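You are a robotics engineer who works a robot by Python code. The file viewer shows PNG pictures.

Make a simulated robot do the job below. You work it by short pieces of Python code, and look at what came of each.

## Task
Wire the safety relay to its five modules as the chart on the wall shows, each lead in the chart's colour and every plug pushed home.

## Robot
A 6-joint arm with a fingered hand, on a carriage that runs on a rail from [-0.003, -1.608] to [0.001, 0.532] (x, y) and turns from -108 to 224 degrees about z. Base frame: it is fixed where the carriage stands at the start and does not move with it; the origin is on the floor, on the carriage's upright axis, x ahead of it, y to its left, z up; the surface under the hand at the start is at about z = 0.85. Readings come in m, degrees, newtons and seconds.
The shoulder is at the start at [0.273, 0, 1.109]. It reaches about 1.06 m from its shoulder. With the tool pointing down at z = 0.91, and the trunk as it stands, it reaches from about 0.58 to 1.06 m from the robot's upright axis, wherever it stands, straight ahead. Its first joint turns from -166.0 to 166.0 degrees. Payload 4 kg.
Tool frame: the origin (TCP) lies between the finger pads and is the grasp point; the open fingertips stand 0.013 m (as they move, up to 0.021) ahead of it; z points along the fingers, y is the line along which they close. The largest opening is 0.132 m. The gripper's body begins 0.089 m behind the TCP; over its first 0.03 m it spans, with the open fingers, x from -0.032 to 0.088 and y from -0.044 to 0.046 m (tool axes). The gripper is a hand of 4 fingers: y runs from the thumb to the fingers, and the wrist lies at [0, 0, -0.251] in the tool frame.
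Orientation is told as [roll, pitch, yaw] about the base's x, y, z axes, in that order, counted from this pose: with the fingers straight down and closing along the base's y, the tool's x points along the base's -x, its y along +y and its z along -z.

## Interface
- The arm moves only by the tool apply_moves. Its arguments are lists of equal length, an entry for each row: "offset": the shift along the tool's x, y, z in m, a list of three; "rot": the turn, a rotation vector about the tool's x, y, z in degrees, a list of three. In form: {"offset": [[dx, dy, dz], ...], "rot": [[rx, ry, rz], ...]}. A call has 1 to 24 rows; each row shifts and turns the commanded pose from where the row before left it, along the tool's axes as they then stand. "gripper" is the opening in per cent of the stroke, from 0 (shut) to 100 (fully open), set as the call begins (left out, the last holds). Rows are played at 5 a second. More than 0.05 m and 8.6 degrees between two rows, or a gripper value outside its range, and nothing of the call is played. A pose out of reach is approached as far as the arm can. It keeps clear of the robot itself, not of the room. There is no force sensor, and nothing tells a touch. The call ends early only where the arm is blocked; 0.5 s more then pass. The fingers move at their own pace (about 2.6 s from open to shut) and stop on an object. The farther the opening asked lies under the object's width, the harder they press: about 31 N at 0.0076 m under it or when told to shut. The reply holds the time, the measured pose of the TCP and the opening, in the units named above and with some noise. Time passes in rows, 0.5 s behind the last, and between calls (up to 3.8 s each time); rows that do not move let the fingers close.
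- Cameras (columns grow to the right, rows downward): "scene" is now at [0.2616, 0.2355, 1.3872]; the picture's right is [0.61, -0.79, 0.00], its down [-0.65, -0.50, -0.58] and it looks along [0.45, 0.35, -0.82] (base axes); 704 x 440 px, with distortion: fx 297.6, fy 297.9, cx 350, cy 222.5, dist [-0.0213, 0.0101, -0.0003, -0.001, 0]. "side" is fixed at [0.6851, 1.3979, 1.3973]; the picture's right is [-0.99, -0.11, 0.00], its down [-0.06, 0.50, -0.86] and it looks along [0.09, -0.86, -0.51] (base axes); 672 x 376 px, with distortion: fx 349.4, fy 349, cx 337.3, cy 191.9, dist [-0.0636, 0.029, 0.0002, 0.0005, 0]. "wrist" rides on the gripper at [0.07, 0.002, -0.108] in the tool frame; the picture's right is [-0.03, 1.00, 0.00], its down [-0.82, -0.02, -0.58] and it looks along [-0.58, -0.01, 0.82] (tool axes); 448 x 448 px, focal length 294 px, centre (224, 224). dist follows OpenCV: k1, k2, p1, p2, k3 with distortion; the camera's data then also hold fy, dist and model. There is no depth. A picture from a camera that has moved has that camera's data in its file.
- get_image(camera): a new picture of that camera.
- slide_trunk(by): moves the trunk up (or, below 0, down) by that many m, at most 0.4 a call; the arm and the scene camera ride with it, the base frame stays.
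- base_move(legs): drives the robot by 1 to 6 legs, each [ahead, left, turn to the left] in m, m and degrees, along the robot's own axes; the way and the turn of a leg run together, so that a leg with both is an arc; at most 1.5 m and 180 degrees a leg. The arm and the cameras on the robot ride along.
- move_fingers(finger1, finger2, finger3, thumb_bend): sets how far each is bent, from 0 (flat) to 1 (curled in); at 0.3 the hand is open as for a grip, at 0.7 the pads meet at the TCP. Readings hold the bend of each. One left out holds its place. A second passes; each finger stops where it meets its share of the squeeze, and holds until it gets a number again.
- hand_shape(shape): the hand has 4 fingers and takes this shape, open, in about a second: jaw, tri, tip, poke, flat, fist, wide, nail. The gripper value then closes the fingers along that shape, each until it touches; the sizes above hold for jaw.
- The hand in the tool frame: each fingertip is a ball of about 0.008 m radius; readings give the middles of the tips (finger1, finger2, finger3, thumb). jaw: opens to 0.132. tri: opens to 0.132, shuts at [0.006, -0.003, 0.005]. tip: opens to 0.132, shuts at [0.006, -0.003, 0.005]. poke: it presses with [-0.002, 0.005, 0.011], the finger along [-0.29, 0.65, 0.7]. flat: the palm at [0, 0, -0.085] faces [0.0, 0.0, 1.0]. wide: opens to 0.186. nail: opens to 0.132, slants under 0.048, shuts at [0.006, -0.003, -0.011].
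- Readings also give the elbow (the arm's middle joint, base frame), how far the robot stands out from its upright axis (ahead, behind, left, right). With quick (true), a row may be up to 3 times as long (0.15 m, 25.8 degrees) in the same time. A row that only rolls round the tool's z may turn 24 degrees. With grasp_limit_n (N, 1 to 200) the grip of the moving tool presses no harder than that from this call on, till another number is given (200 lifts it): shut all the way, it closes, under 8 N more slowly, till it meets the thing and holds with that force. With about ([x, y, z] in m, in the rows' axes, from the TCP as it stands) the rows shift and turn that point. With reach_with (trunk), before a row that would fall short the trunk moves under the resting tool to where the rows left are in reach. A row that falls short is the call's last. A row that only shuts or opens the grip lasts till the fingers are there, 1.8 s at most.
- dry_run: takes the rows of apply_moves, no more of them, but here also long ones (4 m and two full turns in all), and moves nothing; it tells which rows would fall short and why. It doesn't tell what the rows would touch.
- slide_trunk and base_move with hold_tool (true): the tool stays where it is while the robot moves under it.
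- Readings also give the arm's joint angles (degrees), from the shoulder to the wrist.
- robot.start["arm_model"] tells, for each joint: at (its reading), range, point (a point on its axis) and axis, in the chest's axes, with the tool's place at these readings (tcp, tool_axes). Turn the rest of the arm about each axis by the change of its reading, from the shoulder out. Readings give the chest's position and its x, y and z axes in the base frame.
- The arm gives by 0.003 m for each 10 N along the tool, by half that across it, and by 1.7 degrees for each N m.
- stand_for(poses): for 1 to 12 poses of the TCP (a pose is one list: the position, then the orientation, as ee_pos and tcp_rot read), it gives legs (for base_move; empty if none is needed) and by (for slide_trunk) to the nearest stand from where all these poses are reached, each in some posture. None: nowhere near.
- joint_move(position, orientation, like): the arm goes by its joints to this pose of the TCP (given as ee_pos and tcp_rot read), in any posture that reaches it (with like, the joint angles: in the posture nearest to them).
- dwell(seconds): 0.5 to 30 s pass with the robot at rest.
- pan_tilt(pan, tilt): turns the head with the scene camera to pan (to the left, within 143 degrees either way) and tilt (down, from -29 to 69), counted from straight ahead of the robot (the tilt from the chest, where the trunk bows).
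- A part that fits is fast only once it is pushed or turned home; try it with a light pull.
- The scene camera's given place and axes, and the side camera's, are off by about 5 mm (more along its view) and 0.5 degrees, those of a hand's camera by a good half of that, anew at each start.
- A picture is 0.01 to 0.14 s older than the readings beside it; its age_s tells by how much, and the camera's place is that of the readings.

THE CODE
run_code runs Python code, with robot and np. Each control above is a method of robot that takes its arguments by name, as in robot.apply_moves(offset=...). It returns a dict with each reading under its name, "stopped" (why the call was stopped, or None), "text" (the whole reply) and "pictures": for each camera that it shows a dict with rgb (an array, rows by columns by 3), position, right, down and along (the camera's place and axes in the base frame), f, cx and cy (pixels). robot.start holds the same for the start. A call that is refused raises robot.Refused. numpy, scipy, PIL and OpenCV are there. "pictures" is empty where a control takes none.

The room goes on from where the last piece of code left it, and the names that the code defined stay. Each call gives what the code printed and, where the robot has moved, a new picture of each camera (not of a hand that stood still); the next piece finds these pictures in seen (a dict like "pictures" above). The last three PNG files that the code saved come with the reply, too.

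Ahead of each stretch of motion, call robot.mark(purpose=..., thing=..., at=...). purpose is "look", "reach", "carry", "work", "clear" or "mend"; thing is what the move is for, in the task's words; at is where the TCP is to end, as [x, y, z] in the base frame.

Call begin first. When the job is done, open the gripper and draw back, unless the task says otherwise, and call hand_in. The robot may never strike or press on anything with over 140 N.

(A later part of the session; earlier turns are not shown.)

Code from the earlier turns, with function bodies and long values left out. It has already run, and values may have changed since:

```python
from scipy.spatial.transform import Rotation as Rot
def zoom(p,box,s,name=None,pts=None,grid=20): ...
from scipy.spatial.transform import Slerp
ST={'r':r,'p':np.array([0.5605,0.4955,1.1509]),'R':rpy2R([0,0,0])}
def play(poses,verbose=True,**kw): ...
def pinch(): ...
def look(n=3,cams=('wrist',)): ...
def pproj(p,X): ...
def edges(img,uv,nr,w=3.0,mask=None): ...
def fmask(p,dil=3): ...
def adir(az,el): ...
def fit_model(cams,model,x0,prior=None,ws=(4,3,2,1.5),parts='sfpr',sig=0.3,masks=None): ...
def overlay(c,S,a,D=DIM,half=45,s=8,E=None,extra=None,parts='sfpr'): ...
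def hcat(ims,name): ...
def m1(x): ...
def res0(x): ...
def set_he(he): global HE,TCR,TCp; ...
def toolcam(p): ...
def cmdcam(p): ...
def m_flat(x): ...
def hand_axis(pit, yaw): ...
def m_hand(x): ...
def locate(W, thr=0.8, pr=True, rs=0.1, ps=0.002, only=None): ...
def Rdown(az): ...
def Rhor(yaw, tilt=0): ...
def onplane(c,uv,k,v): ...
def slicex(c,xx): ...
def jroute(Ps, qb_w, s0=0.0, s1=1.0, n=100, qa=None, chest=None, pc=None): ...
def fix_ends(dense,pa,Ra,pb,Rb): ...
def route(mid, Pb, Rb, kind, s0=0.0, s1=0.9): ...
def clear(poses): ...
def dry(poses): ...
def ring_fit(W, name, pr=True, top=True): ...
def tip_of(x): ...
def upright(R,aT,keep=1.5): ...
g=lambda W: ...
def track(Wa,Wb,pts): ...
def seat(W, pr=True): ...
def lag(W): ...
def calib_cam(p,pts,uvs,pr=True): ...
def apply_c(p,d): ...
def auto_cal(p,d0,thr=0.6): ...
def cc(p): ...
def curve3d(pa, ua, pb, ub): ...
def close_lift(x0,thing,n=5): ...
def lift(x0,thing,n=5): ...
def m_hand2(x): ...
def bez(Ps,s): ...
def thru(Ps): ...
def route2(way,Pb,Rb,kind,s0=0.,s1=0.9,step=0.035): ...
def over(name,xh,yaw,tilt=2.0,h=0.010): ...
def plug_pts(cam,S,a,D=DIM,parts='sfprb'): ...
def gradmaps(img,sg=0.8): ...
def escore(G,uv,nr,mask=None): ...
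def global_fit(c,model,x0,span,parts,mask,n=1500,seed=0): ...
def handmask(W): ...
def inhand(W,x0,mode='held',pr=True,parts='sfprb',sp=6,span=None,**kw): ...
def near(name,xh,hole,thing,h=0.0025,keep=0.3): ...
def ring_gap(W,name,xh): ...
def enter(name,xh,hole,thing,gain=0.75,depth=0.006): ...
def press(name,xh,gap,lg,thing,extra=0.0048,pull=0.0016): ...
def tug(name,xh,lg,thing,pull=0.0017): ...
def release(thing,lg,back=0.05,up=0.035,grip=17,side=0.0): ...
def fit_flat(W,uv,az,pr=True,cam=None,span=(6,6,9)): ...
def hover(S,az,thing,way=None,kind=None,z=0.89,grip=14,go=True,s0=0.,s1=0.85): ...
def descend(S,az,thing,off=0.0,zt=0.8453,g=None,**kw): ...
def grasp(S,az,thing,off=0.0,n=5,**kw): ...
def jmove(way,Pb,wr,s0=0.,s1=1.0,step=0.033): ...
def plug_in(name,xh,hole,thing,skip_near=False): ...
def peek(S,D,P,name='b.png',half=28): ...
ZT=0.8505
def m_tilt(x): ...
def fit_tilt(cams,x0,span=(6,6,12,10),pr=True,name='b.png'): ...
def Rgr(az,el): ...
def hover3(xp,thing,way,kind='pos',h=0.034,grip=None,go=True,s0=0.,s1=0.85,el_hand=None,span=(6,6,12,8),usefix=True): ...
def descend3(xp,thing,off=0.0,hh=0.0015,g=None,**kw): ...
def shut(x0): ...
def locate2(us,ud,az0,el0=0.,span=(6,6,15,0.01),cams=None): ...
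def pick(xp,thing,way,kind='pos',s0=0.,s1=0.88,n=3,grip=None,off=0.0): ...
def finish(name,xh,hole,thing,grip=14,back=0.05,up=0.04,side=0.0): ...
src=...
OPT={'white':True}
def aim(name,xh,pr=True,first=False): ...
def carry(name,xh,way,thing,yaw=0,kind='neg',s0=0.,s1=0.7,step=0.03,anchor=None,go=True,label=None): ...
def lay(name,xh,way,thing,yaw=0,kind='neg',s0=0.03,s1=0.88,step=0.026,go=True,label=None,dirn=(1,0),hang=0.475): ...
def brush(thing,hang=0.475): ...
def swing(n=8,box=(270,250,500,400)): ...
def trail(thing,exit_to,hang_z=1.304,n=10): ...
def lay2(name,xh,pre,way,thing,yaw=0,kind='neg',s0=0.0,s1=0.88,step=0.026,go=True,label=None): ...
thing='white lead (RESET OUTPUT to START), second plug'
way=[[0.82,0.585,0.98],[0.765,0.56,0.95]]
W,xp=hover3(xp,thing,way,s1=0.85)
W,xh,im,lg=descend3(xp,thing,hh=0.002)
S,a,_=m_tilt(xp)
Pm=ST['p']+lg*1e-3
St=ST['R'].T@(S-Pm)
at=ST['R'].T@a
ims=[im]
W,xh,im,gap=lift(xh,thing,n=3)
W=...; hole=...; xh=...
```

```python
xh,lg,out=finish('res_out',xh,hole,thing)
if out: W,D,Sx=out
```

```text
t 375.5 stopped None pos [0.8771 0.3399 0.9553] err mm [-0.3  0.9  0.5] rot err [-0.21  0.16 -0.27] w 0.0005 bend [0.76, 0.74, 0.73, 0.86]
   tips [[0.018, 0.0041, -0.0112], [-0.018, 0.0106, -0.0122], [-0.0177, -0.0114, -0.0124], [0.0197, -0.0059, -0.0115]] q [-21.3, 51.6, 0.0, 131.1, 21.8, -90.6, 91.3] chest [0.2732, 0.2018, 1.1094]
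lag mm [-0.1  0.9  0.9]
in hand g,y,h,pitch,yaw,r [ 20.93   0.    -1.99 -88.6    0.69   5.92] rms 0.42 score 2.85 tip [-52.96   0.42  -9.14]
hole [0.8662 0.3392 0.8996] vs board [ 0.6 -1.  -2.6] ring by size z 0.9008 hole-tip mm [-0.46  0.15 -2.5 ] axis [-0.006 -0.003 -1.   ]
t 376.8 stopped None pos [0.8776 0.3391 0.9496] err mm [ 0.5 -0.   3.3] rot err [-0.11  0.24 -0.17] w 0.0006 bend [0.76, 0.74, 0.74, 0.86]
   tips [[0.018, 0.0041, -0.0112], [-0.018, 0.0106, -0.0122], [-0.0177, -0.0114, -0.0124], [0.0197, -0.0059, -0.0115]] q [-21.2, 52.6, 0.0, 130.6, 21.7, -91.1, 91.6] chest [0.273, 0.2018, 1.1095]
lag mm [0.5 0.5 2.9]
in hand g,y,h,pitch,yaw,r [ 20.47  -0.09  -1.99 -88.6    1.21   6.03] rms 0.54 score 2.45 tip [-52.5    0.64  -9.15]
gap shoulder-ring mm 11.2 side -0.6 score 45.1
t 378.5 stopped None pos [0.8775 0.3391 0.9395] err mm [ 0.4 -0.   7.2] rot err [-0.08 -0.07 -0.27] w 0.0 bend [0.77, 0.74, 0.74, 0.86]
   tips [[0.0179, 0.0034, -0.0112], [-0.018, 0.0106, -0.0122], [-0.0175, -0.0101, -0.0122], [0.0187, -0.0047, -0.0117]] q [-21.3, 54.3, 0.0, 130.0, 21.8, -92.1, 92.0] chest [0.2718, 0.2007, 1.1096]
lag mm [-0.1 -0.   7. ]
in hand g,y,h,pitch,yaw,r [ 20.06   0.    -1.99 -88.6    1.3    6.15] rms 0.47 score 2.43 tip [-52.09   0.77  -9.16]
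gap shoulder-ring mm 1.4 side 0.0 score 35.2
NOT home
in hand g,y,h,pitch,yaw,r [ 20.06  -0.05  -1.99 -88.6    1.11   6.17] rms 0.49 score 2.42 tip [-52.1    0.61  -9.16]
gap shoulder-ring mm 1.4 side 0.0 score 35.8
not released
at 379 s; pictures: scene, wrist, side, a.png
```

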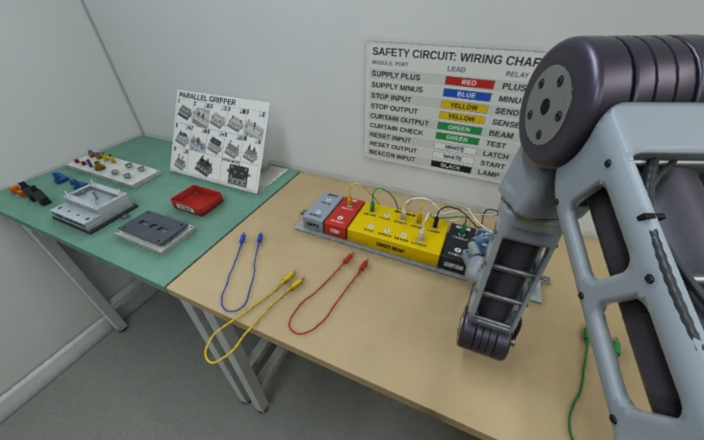

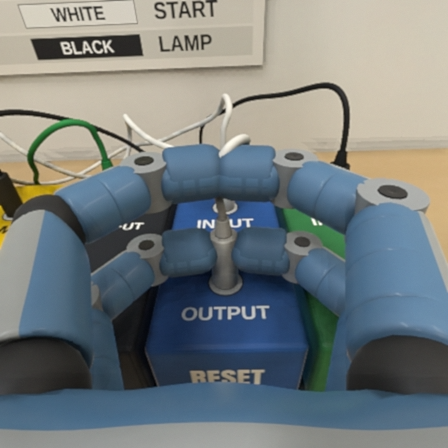

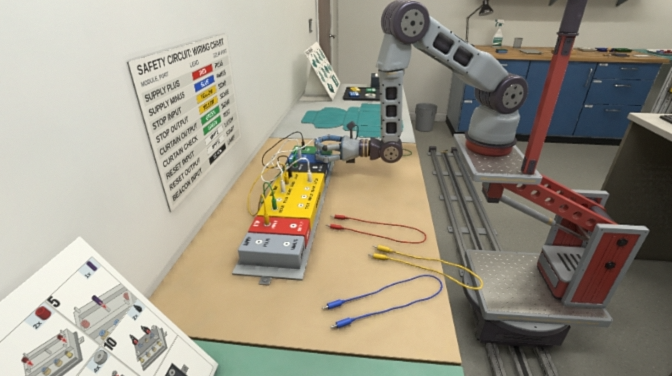

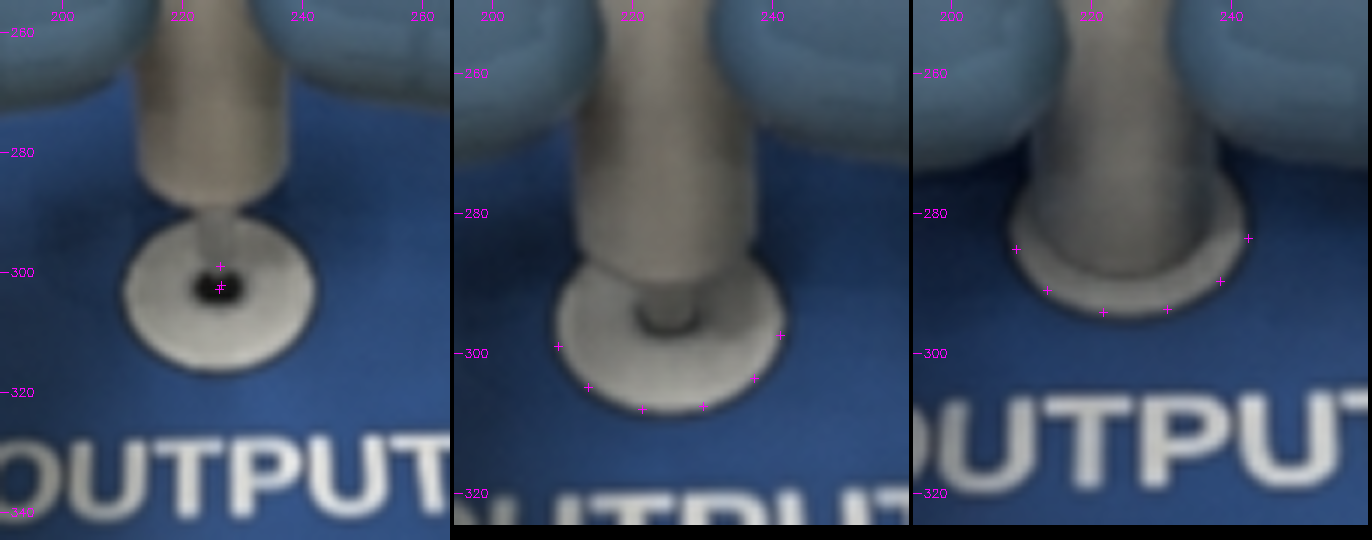

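```python
def prof(W,u0=None,pr=True):
    g=W['rgb'].astype(float).mean(2); v=np.arange(272,304)
    if u0 is None: u0=225
    p=g[272:304,u0-2:u0+3].mean(1); d=np.gradient(p)
    if pr: print(np.c_[v,p.round(0)].astype(int).T)
    return p
W=look(6); prof(W,225)
x,im=inhand(W,[20.5,0,-1.99,-88.6,1.0],parts='sfrb',span=[0.7,0.5,0,1.5,1,0],sp=2)
OPT['white']=False
src2=src.replace("inhand(W,xh,parts='sfrb'))","inhand(W,xh,parts='sfrb',span=[0.8,0.6,0,1.2,1.2,0],sp=1.5))"); exec(src2,globals())
x2,gap,ims=ring_gap(W,'res_out',x); hcat(ims,'a.png')
for k in ('W28','W45'): 
    print(k); prof(globals()[k],225)
```

```text
[[272 273 274 275 276 277 278 279 280 281 282 283 284 285 286 287 288 289 290 291 292 293 294 295 296 297 298 299 300 301 302 303]
 [ 99 101 100  98  96  94  94  92  90  89  88  86  84  83  83  85  80  74  96 108 114 115  95  61  53  61  65  66  67  67  68  69]]
in hand g,y,h,pitch,yaw,r [ 20.31  -0.1   -1.99 -89.76   0.9    6.18] rms 0.41 score 2.67 tip [-52.32   0.44  -9.85]
in hand g,y,h,pitch,yaw,r [ 20.31  -0.1   -2.   -89.82   0.87   6.17] rms 0.41 score 2.68 tip [-52.31   0.42  -9.89]
gap shoulder-ring mm 0.6 side 0.0 score 36.1
W28
[[272 273 274 275 276 277 278 279 280 281 282 283 284 285 286 287 288 289 290 291 292 293 294 295 296 297 298 299 300 301 302 303]
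 [ 33  32  31  31  29  28  27  27  26  25  25  25  24  45  82 103 109  92  52  29  32  33  34  35  35  35  37  36  35  63 124 158]]
W45
[[272 273 274 275 276 277 278 279 280 281 282 283 284 285 286 287 288 289 290 291 292 293 294 295 296 297 298 299 300 301 302 303]
 [ 48  48  47  46  45  43  43  41  41  40  39  37  48  93 137 148 150 126  92 111 115 113 112 112 114 115 116 118 120 105  75  63]]
at 379 s; pictures: a.png
```

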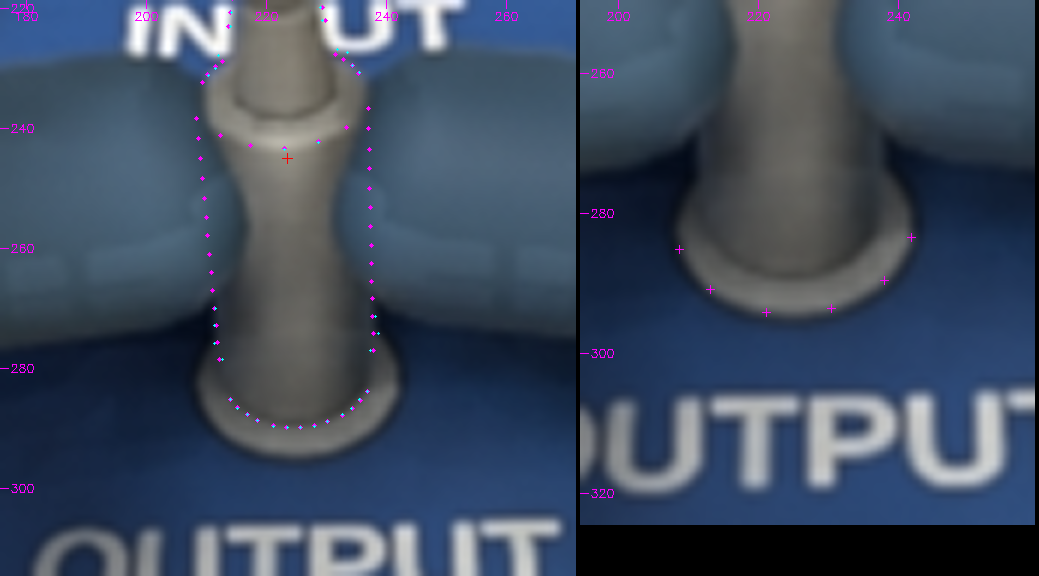

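```python
lg=lag(W); t=thing+' into RESET OUTPUT'
W,x2,gap,lg,ims=tug('res_out',x2,lg,t); prof(W,225); hcat(ims,'c.png')
if gap<0.001 and lg[2]<-0.4: W,D,Sx=release(thing,lg,back=0.05,up=0.04,grip=14)
```

```text
lag mm [-0.1 -0.   7. ]
t 379.1 stopped None pos [0.8758 0.3401 0.9403] err mm [-1.3  1.  -0.7] rot err [-0.16  0.35 -0.27] w 0.0 bend [0.77, 0.74, 0.74, 0.86]
   tips [[0.0179, 0.0034, -0.0112], [-0.018, 0.0106, -0.0122], [-0.0184, -0.0106, -0.0121], [0.0187, -0.0047, -0.0117]] q [-21.3, 53.8, 0.0, 130.3, 21.8, -91.7, 91.9] chest [0.2729, 0.2009, 1.1079]
lag mm [-0.3  0.8 -1.2]
in hand g,y,h,pitch,yaw,r [ 20.93  -0.06  -2.   -89.12   0.72   6.15] rms 0.41 score 2.77 tip [-52.95   0.38  -9.46]
gap shoulder-ring mm 0.6 side 0.0 score 34.8
[[272 273 274 275 276 277 278 279 280 281 282 283 284 285 286 287 288 289 290 291 292 293 294 295 296 297 298 299 300 301 302 303]
 [ 98 100  99  97  94  93  92  91  90  88  88  86  83  81  80  80  77  72  82  99 109 114 105  73  51  58  64  65  66  67  67  68]]
t 381.0 stopped None pos [0.8281 0.3416 0.9822] err mm [1.  2.5 2.4] rot err [-0.09  0.14 -0.07] w 0.0187 bend [0.7, 0.7, 0.7, 0.55]
   tips [[0.0182, 0.0166, -0.0114], [-0.0185, 0.0183, -0.0115], [-0.0179, -0.0182, -0.011], [0.0174, -0.0172, -0.01]] q [-24.7, 47.4, 0.0, 139.3, 25.2, -94.2, 93.2] chest [0.2727, 0.2009, 1.108]
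at 381 s; pictures: scene, wrist, side, c.png, a.png
```

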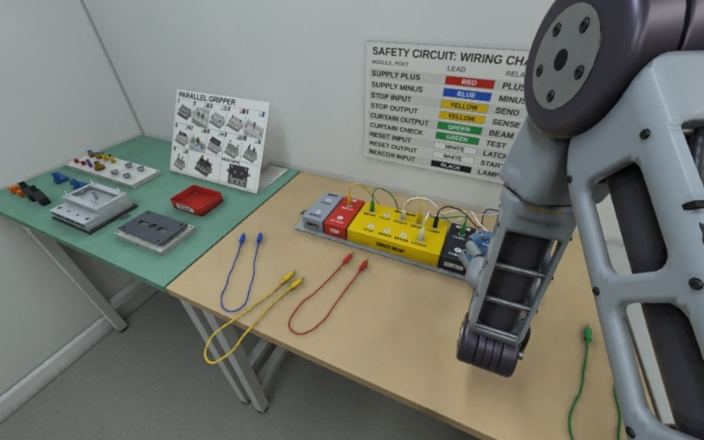

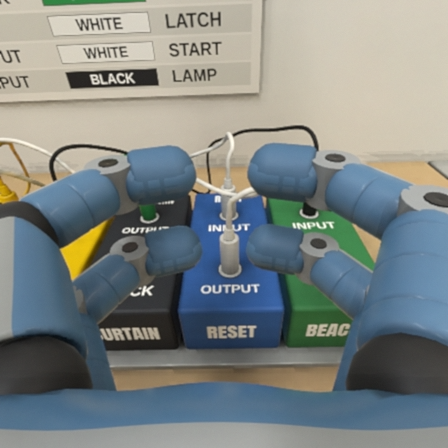

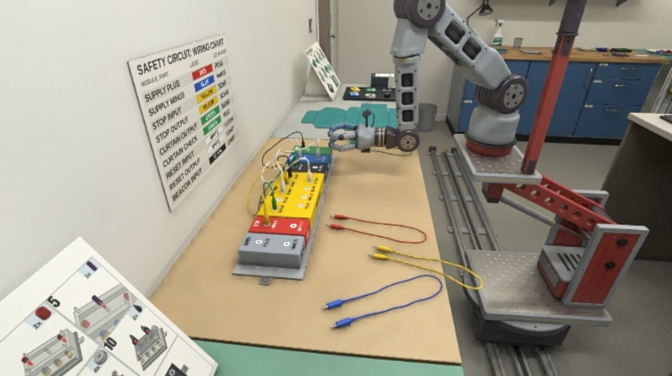

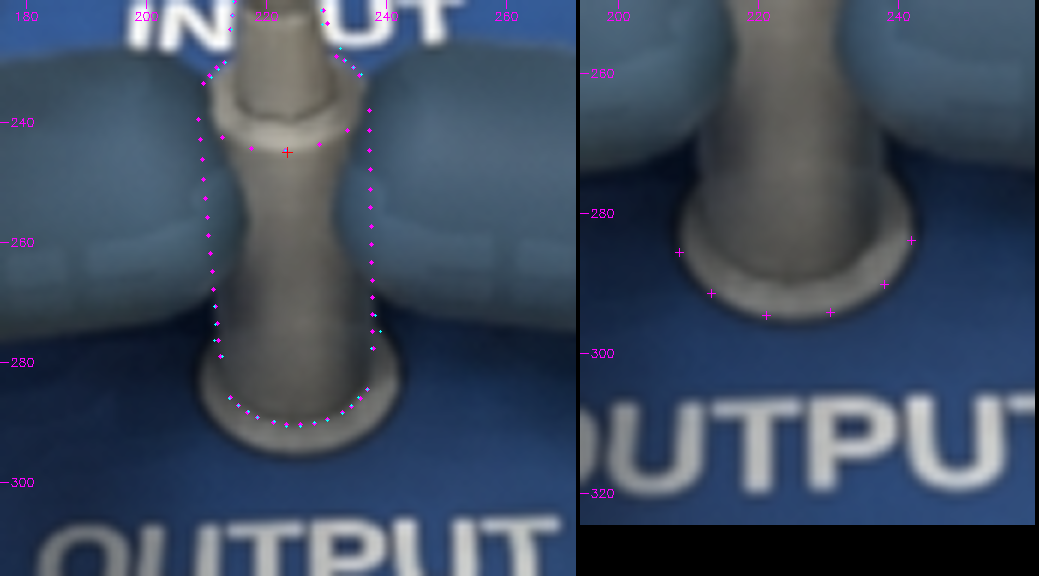

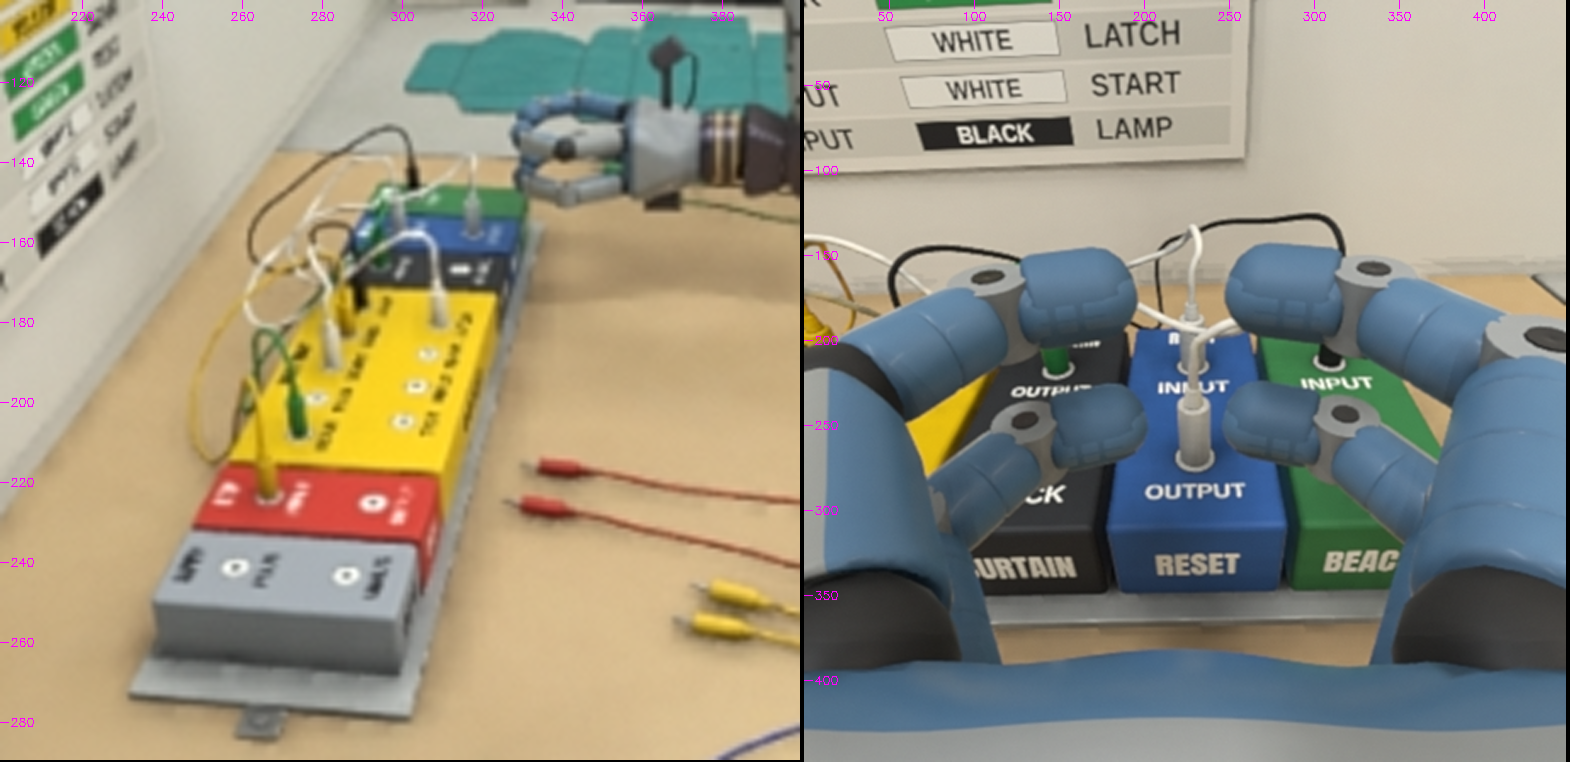

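```python
cs,cd=cc(Sx),cc(D)
xp=fit_tilt([cs,cd],[780,614,-4,0],span=(6,6,8,0.01),name='c.png')
thing='red lead (SUPPLY PLUS to PLUS), first plug'
W,xh,ok=pick(xp,thing,way=[[0.785,0.42,0.995],[0.765,0.56,0.975]])
```

```text
plug x,y,az,el [778.86 614.64  -7.77   0.  ] score 5.72
25 rows; max ik err 1e-05 min margin 5.0 min|j6| 2.6 max dq [1. 5. 0. 4. 1. 8. 7.] q end [-42.  46.   0.  89.   0.  45. -40.]
  wrist x 0.571 0.743 z min 1.0 j1 min -42.0
  clearance mm [ 54  88  95 103 110 117 119 121 122 123 123 124 123 123 122 121 116 109 102  94  87  79  69  46  35] x max 0.824
t 386.9 stopped None pos [0.7411 0.6198 0.8823] err mm [ 0.4 -0.   0.3] rot err [-0.01 -0.1  -0.13] w 0.0187 bend [0.7, 0.7, 0.7, 0.55]
   tips [[0.0182, 0.0166, -0.0114], [-0.0185, 0.0183, -0.0115], [-0.0179, -0.0182, -0.011], [0.0174, -0.0172, -0.01]] q [-41.6, 46.5, 0.0, 88.8, -0.3, 44.7, -40.1] chest [0.2727, 0.2009, 1.1081]
flat [777.56 615.82  -5.06] rms 0.35 score 4.07
t 388.4 stopped None pos [0.7398 0.62   0.8496] err mm [0.6 0.8 4.3] rot err [ 0.35 -0.53  0.07] w 0.019 bend [0.7, 0.71, 0.7, 0.55]
   tips [[0.0182, 0.0166, -0.0114], [-0.0176, 0.0151, -0.0116], [-0.0179, -0.0182, -0.011], [0.0174, -0.0172, -0.01]] q [-41.7, 49.2, 0.0, 89.4, -0.1, 40.8, -42.9] chest [0.2726, 0.2006, 1.1082]
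lag mm [0.6 0.8 3.5]
in hand g,y,h,pitch,yaw,r [ 17.79  -1.22  -2.06 -87.53  -0.13   5.5 ] rms 0.45 score 3.36 tip [-49.85  -1.3   -8.68]
t 390.1 stopped None pos [0.74   0.6223 0.8474] err mm [0.8 3.1 2.1] rot err [-0.11 -0.09 -0.04] w 0.0018 bend [0.75, 0.73, 0.72, 0.61]
   tips [[0.0174, 0.0057, -0.0098], [-0.0178, 0.0113, -0.0109], [-0.0178, -0.0123, -0.0104], [0.0184, -0.008, -0.0102]] q [-41.7, 49.6, 0.0, 88.9, -0.2, 41.5, -42.8] chest [0.2727, 0.2009, 1.108]
in hand g,y,h,pitch,yaw,r [ 19.58  -0.35  -2.05 -88.98   0.81   5.58] rms 0.26 score 2.98 tip [-51.61   0.13  -9.46]
front gap 23.6 [[0.0174, 0.0057, -0.0098], [-0.0178, 0.0113, -0.0109], [-0.0178, -0.0123, -0.0104], [0.0184, -0.008, -0.0102]]
t 391.2 stopped None pos [0.7394 0.6203 0.8692] err mm [ 0.2  1.1 -0.1] rot err [-0.12 -0.19 -0.04] w 0.0016 bend [0.75, 0.73, 0.72, 0.61]
   tips [[0.0188, 0.0061, -0.0108], [-0.0178, 0.0113, -0.0109], [-0.0178, -0.0123, -0.0104], [0.0184, -0.008, -0.0102]] q [-41.7, 47.4, 0.0, 89.2, -0.3, 43.4, -42.8] chest [0.2728, 0.2009, 1.108]
in hand g,y,h,pitch,yaw,r [ 19.35  -0.32  -2.05 -88.17   0.86   5.6 ] rms 0.28 score 3.13 tip [-51.39   0.18  -8.98]
front gap 23.6
held
at 391 s; pictures: scene, wrist, side, c.png, b.png, a.png
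```

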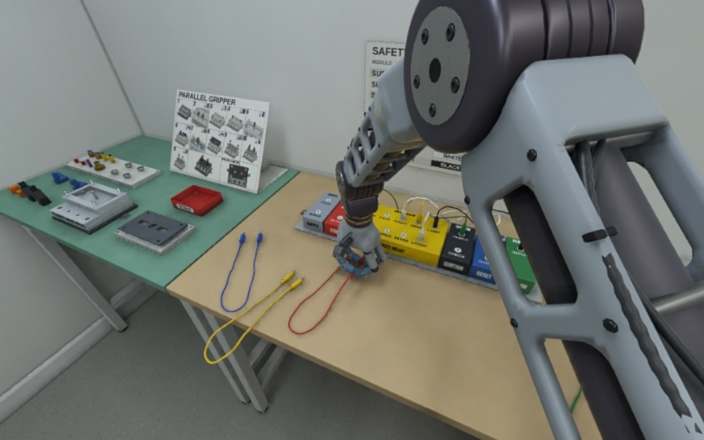

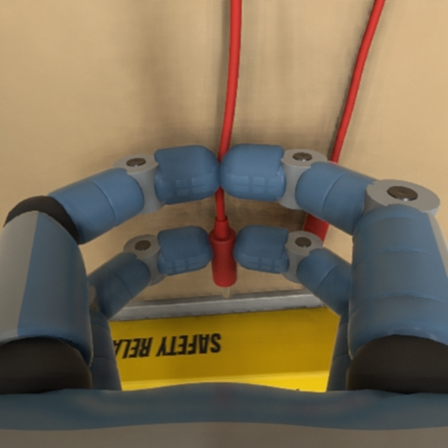

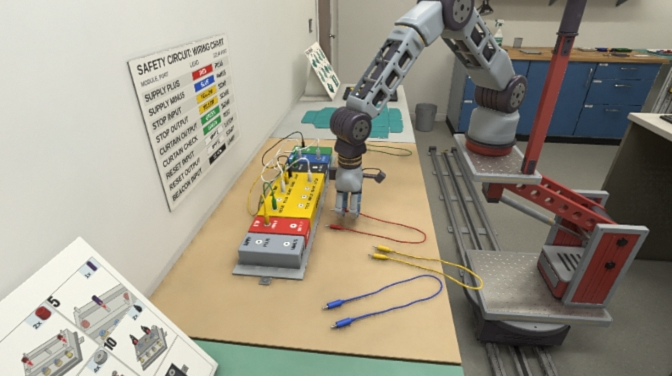

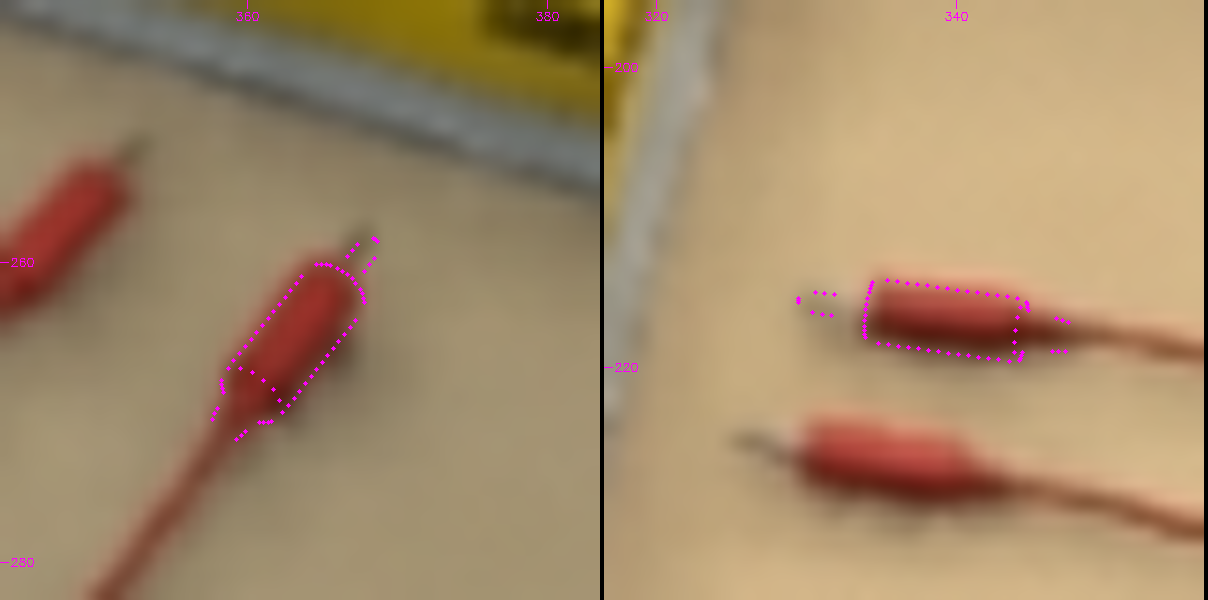

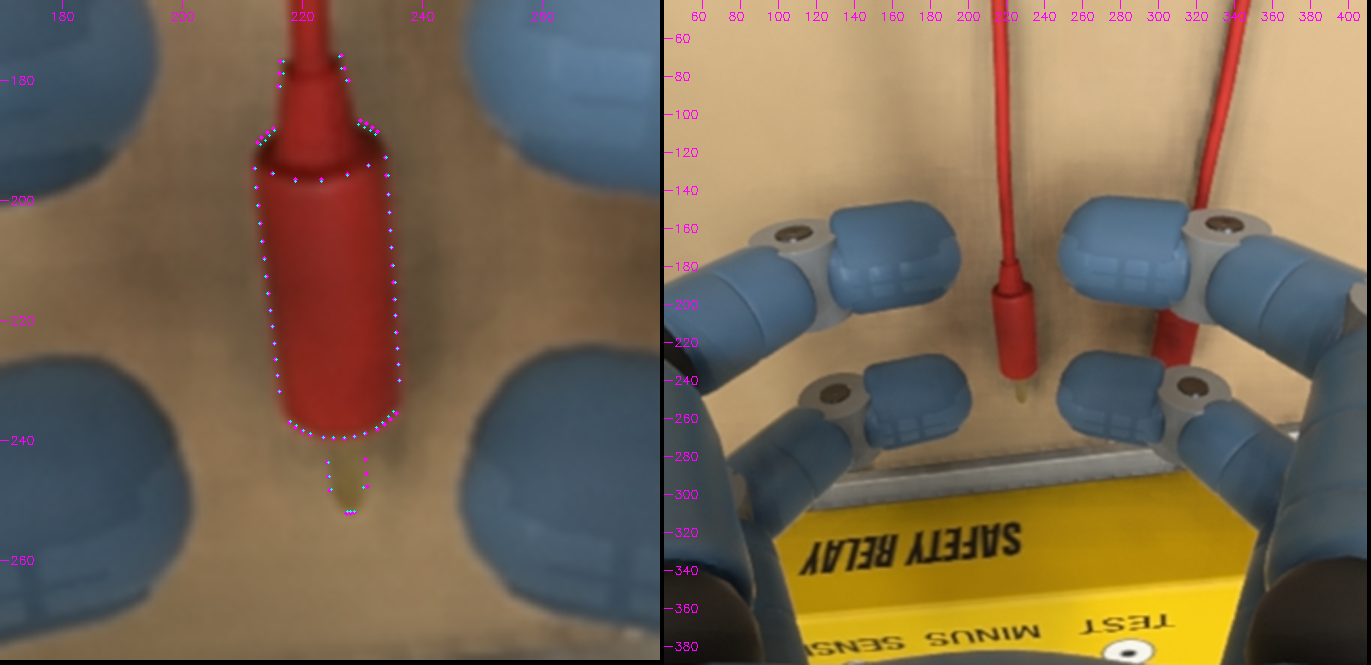

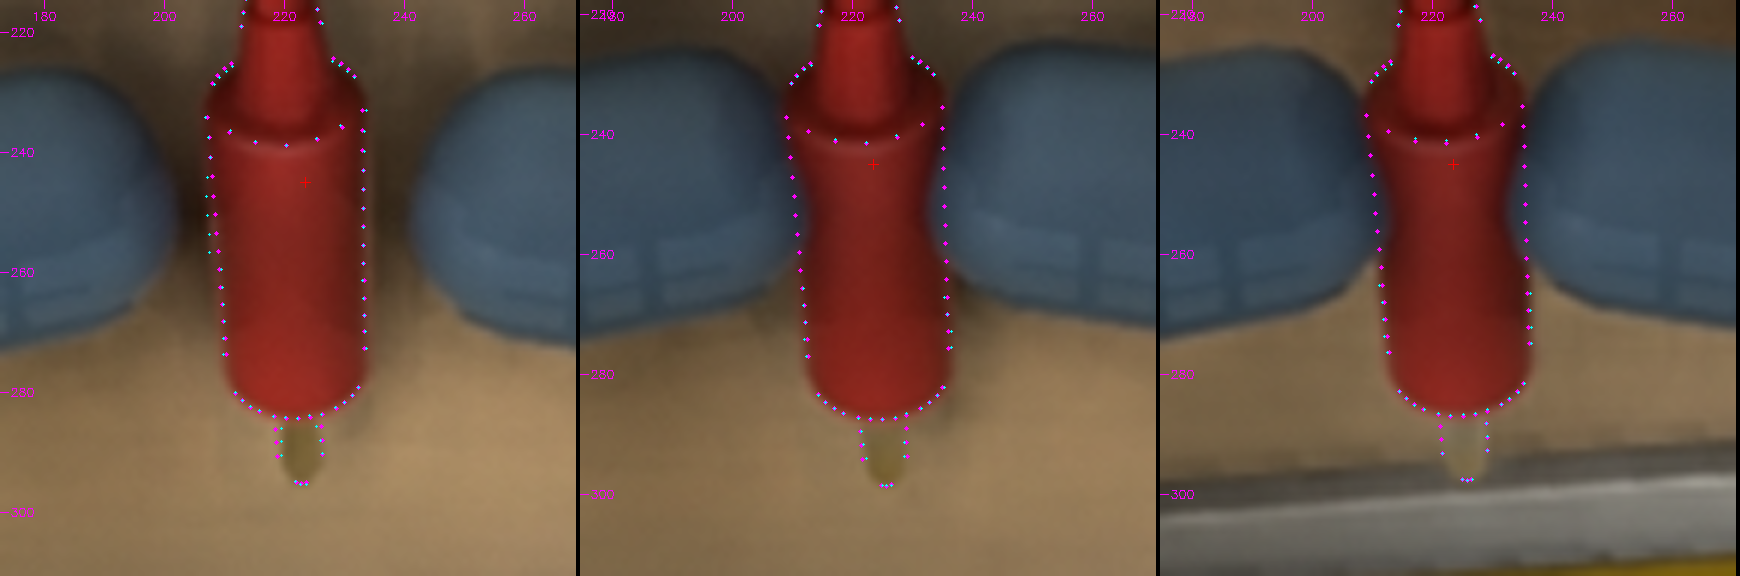

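```python
xh,im=inhand(W,[20.3,-0.3,-1.1,-88.5,0.9],span=[1,0.6,0,2,1,0])
EX=np.array([0.045,0,-0.01])
def hoist(way,Pb,wr=(0,50,10),zslow=1.22):
    dense,Q=jroute(thru([pinch()]+list(way)+[Pb]),wr,0,1.0,n=200); dense=fix_ends(dense,ST['p'],ST['R'],dense[-1][0],dense[-1][1])
    d=[0]
    for (a,Ra),(b,Rb) in zip(dense[:-1],dense[1:]):
        z=(b+Rb@EX)[2]; st=np.interp(z,[zslow-0.05,zslow+0.03,1.31],[0.034,0.018,0.010])
        d.append(d[-1]+max(np.linalg.norm(b-a)/st,np.degrees(Rot.from_matrix(Ra.T@Rb).magnitude())/8.0)+1e-9)
    d=np.array(d); n=int(np.ceil(d[-1]+0.6)); w=np.ones(n); w[0]=0.5; t=np.clip(np.cumsum(w)/w.sum()*d[-1],0,d[-1])
    sl=Slerp(d,Rot.from_matrix([x[1] for x in dense])); Pd=np.array([x[0] for x in dense])
    return [(np.array([np.interp(x,d,Pd[:,k]) for k in range(3)]),sl(x).as_matrix()) for x in t]
def touch(pre):
    p0,R0=pre[-1]; ex=p0+R0@EX; dz=ZT+0.475-ex[2]
    return pre+[(p0+[f,0,z],R0) for f,z in ((0.002,dz*0.3),(0.007,dz*0.8),(0.015,dz-0.003),(0.026,dz-0.009))]
pre=touch(hoist([[0.735,0.615,0.98],[0.69,0.595,1.13],[0.655,0.56,1.255]],[0.64,0.535,1.328]))
print(np.array([p+R@EX for p,R in pre[::2]]).round(3))
way=[[0.715,0.555,1.24],[0.78,0.582,1.145],[0.85,0.605,1.06],[0.91,0.614,0.99]]
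poses=lay2('PLUS',xh,pre,way,thing,yaw=0,s0=0.03,go=False)
```

```text
in hand g,y,h,pitch,yaw,r [ 20.21  -0.36  -1.09 -88.7    0.87   5.66] rms 0.26 score 3.18 tip [-52.22   0.16  -8.32]
[[0.691 0.625 0.895]
 [0.679 0.63  0.956]
 [0.665 0.633 1.018]
 [0.649 0.632 1.079]
 [0.633 0.626 1.14 ]
 [0.62  0.617 1.199]
 [0.613 0.608 1.242]
 [0.609 0.601 1.273]
 [0.606 0.595 1.297]
 [0.604 0.59  1.317]
 [0.602 0.585 1.336]
 [0.609 0.585 1.328]
 [0.628 0.585 1.316]]
from [0.666 0.535 1.309]
45 rows; max ik err 1e-05 min margin 28.3 min|j6| 1.6 max dq [1. 6. 0. 5. 3. 7. 4.] q end [-44.  58.   0.  95.  50. -67.  70.]
  wrist x 0.533 0.734 z min 0.982 j1 min -46.0
  clearance mm [ 38  68  99 129 160 190 220 250 279 309 336 359 377 393 406 418 427 436 444 452 460 457 451 446 440 432 412 391 371 351 331 311 291 269 247 199 178 133 113  94  74  54
  33  16   8] x max 0.942
[[0.691 0.625 0.895]
 [0.672 0.632 0.987]
 [0.649 0.632 1.079]
 [0.626 0.622 1.171]
 [0.613 0.608 1.242]
 [0.607 0.598 1.286]
 [0.604 0.59  1.317]
 [0.604 0.585 1.333]
 [0.628 0.585 1.316]
 [0.672 0.602 1.281]
 [0.73  0.617 1.239]
 [0.787 0.624 1.191]
 [0.841 0.625 1.141]
 [0.89  0.62  1.091]
 [0.925 0.614 1.033]]
at 391 s; pictures: none, as the robot has not moved
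```

```python
robot.mark(purpose='carry', thing=thing+': lift the lead and lay its free end down', at=poses[23][0].tolist())
play(poses[:24],grasp_limit_n=16,verbose=False)
robot.mark(purpose='carry', thing=thing+', to PLUS', at=poses[-1][0].tolist())
play(poses[24:])
W,xh,hole,ims=aim('PLUS',xh,first=True); hcat(ims+[zoom(W,(90,130,360,330),3)],'a.png')
```

```text
t 401.4 stopped None pos [0.9439 0.6145 0.9635] err mm [0.6 0.2 0.9] rot err [-0.18  0.09 -0.19] w 0.0001 bend [0.76, 0.74, 0.73, 0.85]
   tips [[0.0182, 0.0047, -0.0111], [-0.0177, 0.0093, -0.0113], [-0.0185, -0.0111, -0.0113], [0.0186, -0.0076, -0.0106]] q [-44.4, 58.2, 0.0, 94.3, 50.0, -66.7, 69.5] chest [0.2728, 0.201, 1.1081]
lag mm [0.8 1.  1.1]
in hand g,y,h,pitch,yaw,r [ 19.31  -0.11  -1.09 -86.17   0.05   5.66] rms 0.32 score 3.33 tip [-51.31  -0.08  -6.87]
hole [0.9312 0.6135 0.8996] vs board [ 0.1 -1.3 -2.6] ring by size z 0.8973 hole-tip mm [ -1.34  -1.33 -12.39] axis [-0.01   0.007 -1.   ]
at 401 s; pictures: scene, wrist, side, a.png
```

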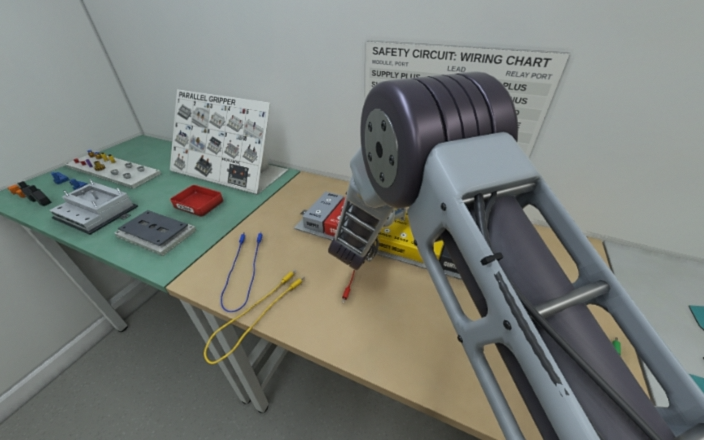

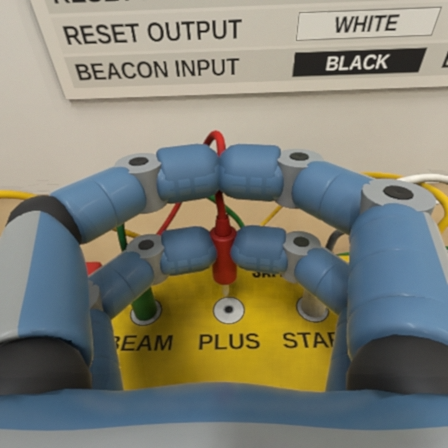

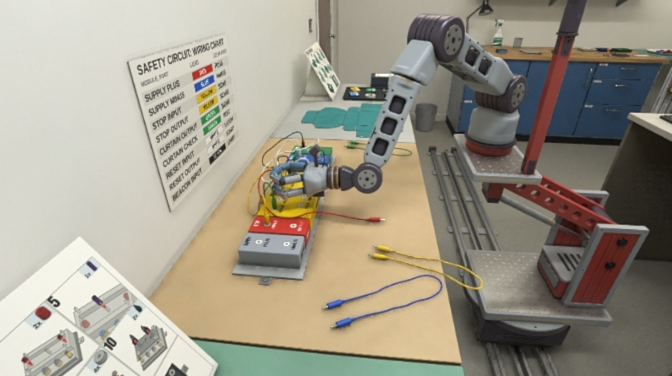

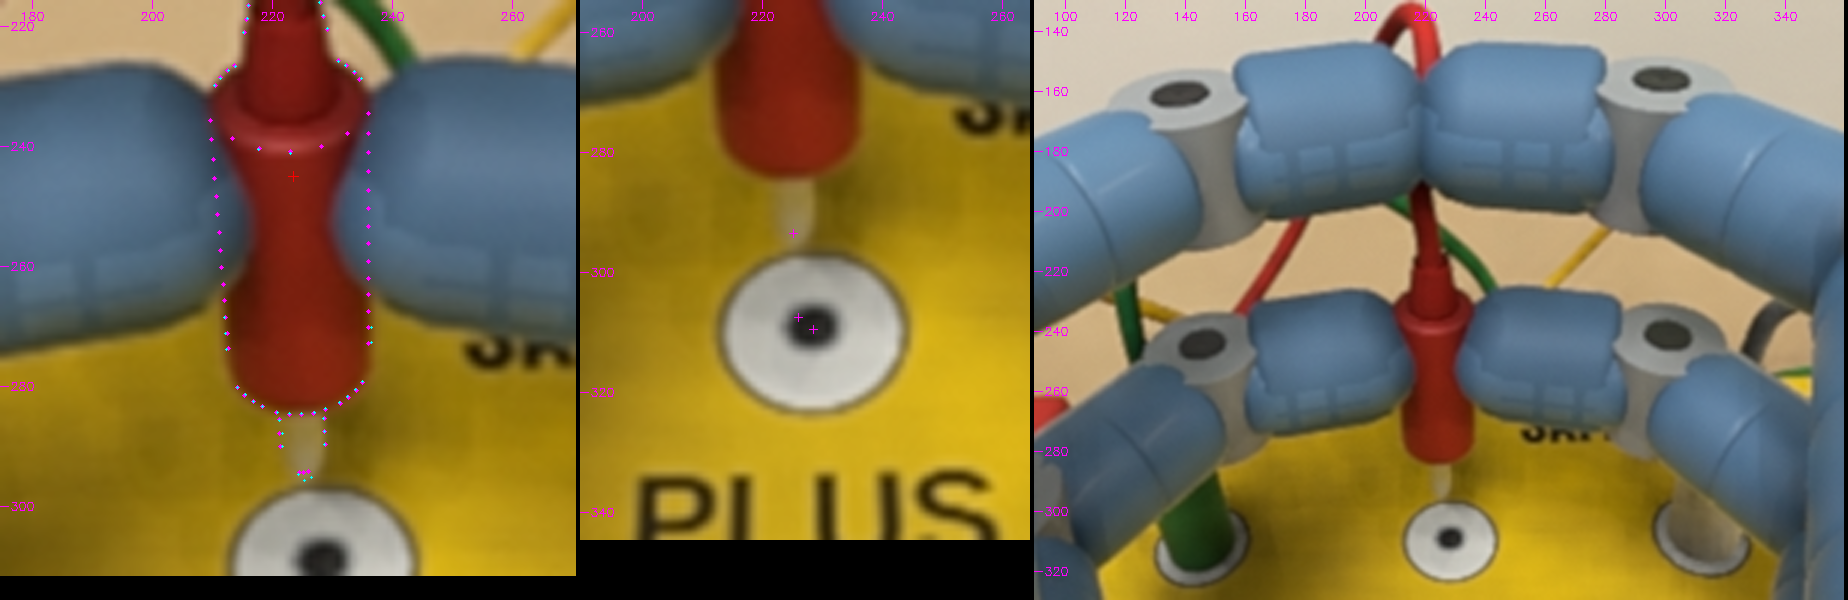

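```python
xh,lg,out=finish('PLUS',xh,hole,thing,grip=10.5)
if out: W,D,Sx=out
```

```text
t 402.5 stopped None pos [0.9425 0.6132 0.9534] err mm [ 0.8 -0.2  0.6] rot err [ 0.02 -0.23 -0.28] w 0.0001 bend [0.76, 0.74, 0.73, 0.85]
   tips [[0.0182, 0.0047, -0.0111], [-0.0177, 0.0093, -0.0113], [-0.0185, -0.0111, -0.0113], [0.0186, -0.0076, -0.0106]] q [-44.4, 59.5, 0.0, 94.1, 49.3, -67.9, 70.4] chest [0.2728, 0.2009, 1.1081]
lag mm [0.7 0.6 0.1]
in hand g,y,h,pitch,yaw,r [ 19.33  -0.11  -1.09 -86.29   0.03   5.65] rms 0.41 score 3.14 tip [-51.33  -0.1   -6.93]
hole [0.9306 0.6141 0.8996] vs board [-0.5 -0.7 -2.6] ring by size z 0.8982 hole-tip mm [-0.57  0.61 -2.49] axis [-0.007  0.    -1.   ]
t 403.6 stopped None pos [0.9418 0.6144 0.9477] err mm [0.5 0.6 3.4] rot err [ 0.1  -0.13 -0.29] w 0.0001 bend [0.76, 0.74, 0.73, 0.85]
   tips [[0.0182, 0.0047, -0.0111], [-0.0177, 0.0093, -0.0113], [-0.0185, -0.0111, -0.0113], [0.0186, -0.0076, -0.0106]] q [-44.5, 60.3, 0.0, 93.8, 49.3, -68.2, 70.7] chest [0.2726, 0.2009, 1.1081]
lag mm [0.5 0.9 2.6]
in hand g,y,h,pitch,yaw,r [ 19.21  -0.06  -1.09 -87.01   0.3    5.66] rms 0.15 score 3.3 tip [-51.22   0.11  -7.35]
gap shoulder-ring mm 9.8 side 0.0 score 34.5
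t 405.1 stopped None pos [0.9424 0.6143 0.9371] err mm [1.1 0.5 5.6] rot err [ 0.07 -0.33 -0.19] w 0.0001 bend [0.76, 0.74, 0.74, 0.85]
   tips [[0.0182, 0.0047, -0.0111], [-0.0177, 0.0093, -0.0113], [-0.018, -0.01, -0.0119], [0.0189, -0.0079, -0.01]] q [-44.4, 61.5, 0.0, 93.2, 49.0, -68.6, 71.2] chest [0.2732, 0.2019, 1.1096]
lag mm [1.  1.  5.9]
in hand g,y,h,pitch,yaw,r [ 19.29   0.18  -1.09 -87.02   0.47   5.74] rms 0.25 score 3.49 tip [-51.3    0.46  -7.36]
gap shoulder-ring mm 0.0 side 0.0 score 30.2
t 407.0 stopped None pos [0.942  0.6141 0.9373] err mm [ 0.7  0.3 -1.8] rot err [-0.01  0.07 -0.28] w 0.0001 bend [0.76, 0.74, 0.74, 0.85]
   tips [[0.0182, 0.0047, -0.0111], [-0.0177, 0.0093, -0.0113], [-0.018, -0.01, -0.0119], [0.0189, -0.0079, -0.01]] q [-44.5, 61.2, 0.0, 93.5, 49.2, -68.4, 71.1] chest [0.2715, 0.2013, 1.1083]
lag mm [ 0.   0.8 -1.8]
in hand g,y,h,pitch,yaw,r [ 19.45   0.07  -1.09 -86.4    0.16   5.71] rms 0.16 score 3.49 tip [-51.45   0.16  -6.99]
gap shoulder-ring mm -0.2 side 0.0 score 29.1
HOME
in hand g,y,h,pitch,yaw,r [ 19.45   0.07  -1.09 -86.34   0.14   5.72] rms 0.23 score 3.5 tip [-51.45   0.15  -6.95]
gap shoulder-ring mm -0.2 side 0.0 score 29.5
t 409.1 stopped None pos [0.8928 0.6139 0.9773] err mm [ 1.5  0.  -0.1] rot err [-0.   -0.13  0.22] w 0.0152 bend [0.71, 0.71, 0.71, 0.56]
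   tips [[0.017, 0.0153, -0.0112], [-0.0179, 0.0149, -0.0119], [-0.0173, -0.0149, -0.0104], [0.0177, -0.0156, -0.0111]] q [-47.9, 54.2, 0.0, 102.3, 52.0, -70.7, 71.7] chest [0.2714, 0.2012, 1.1084]
at 409 s; pictures: scene, wrist, side, c.png, a.png
```

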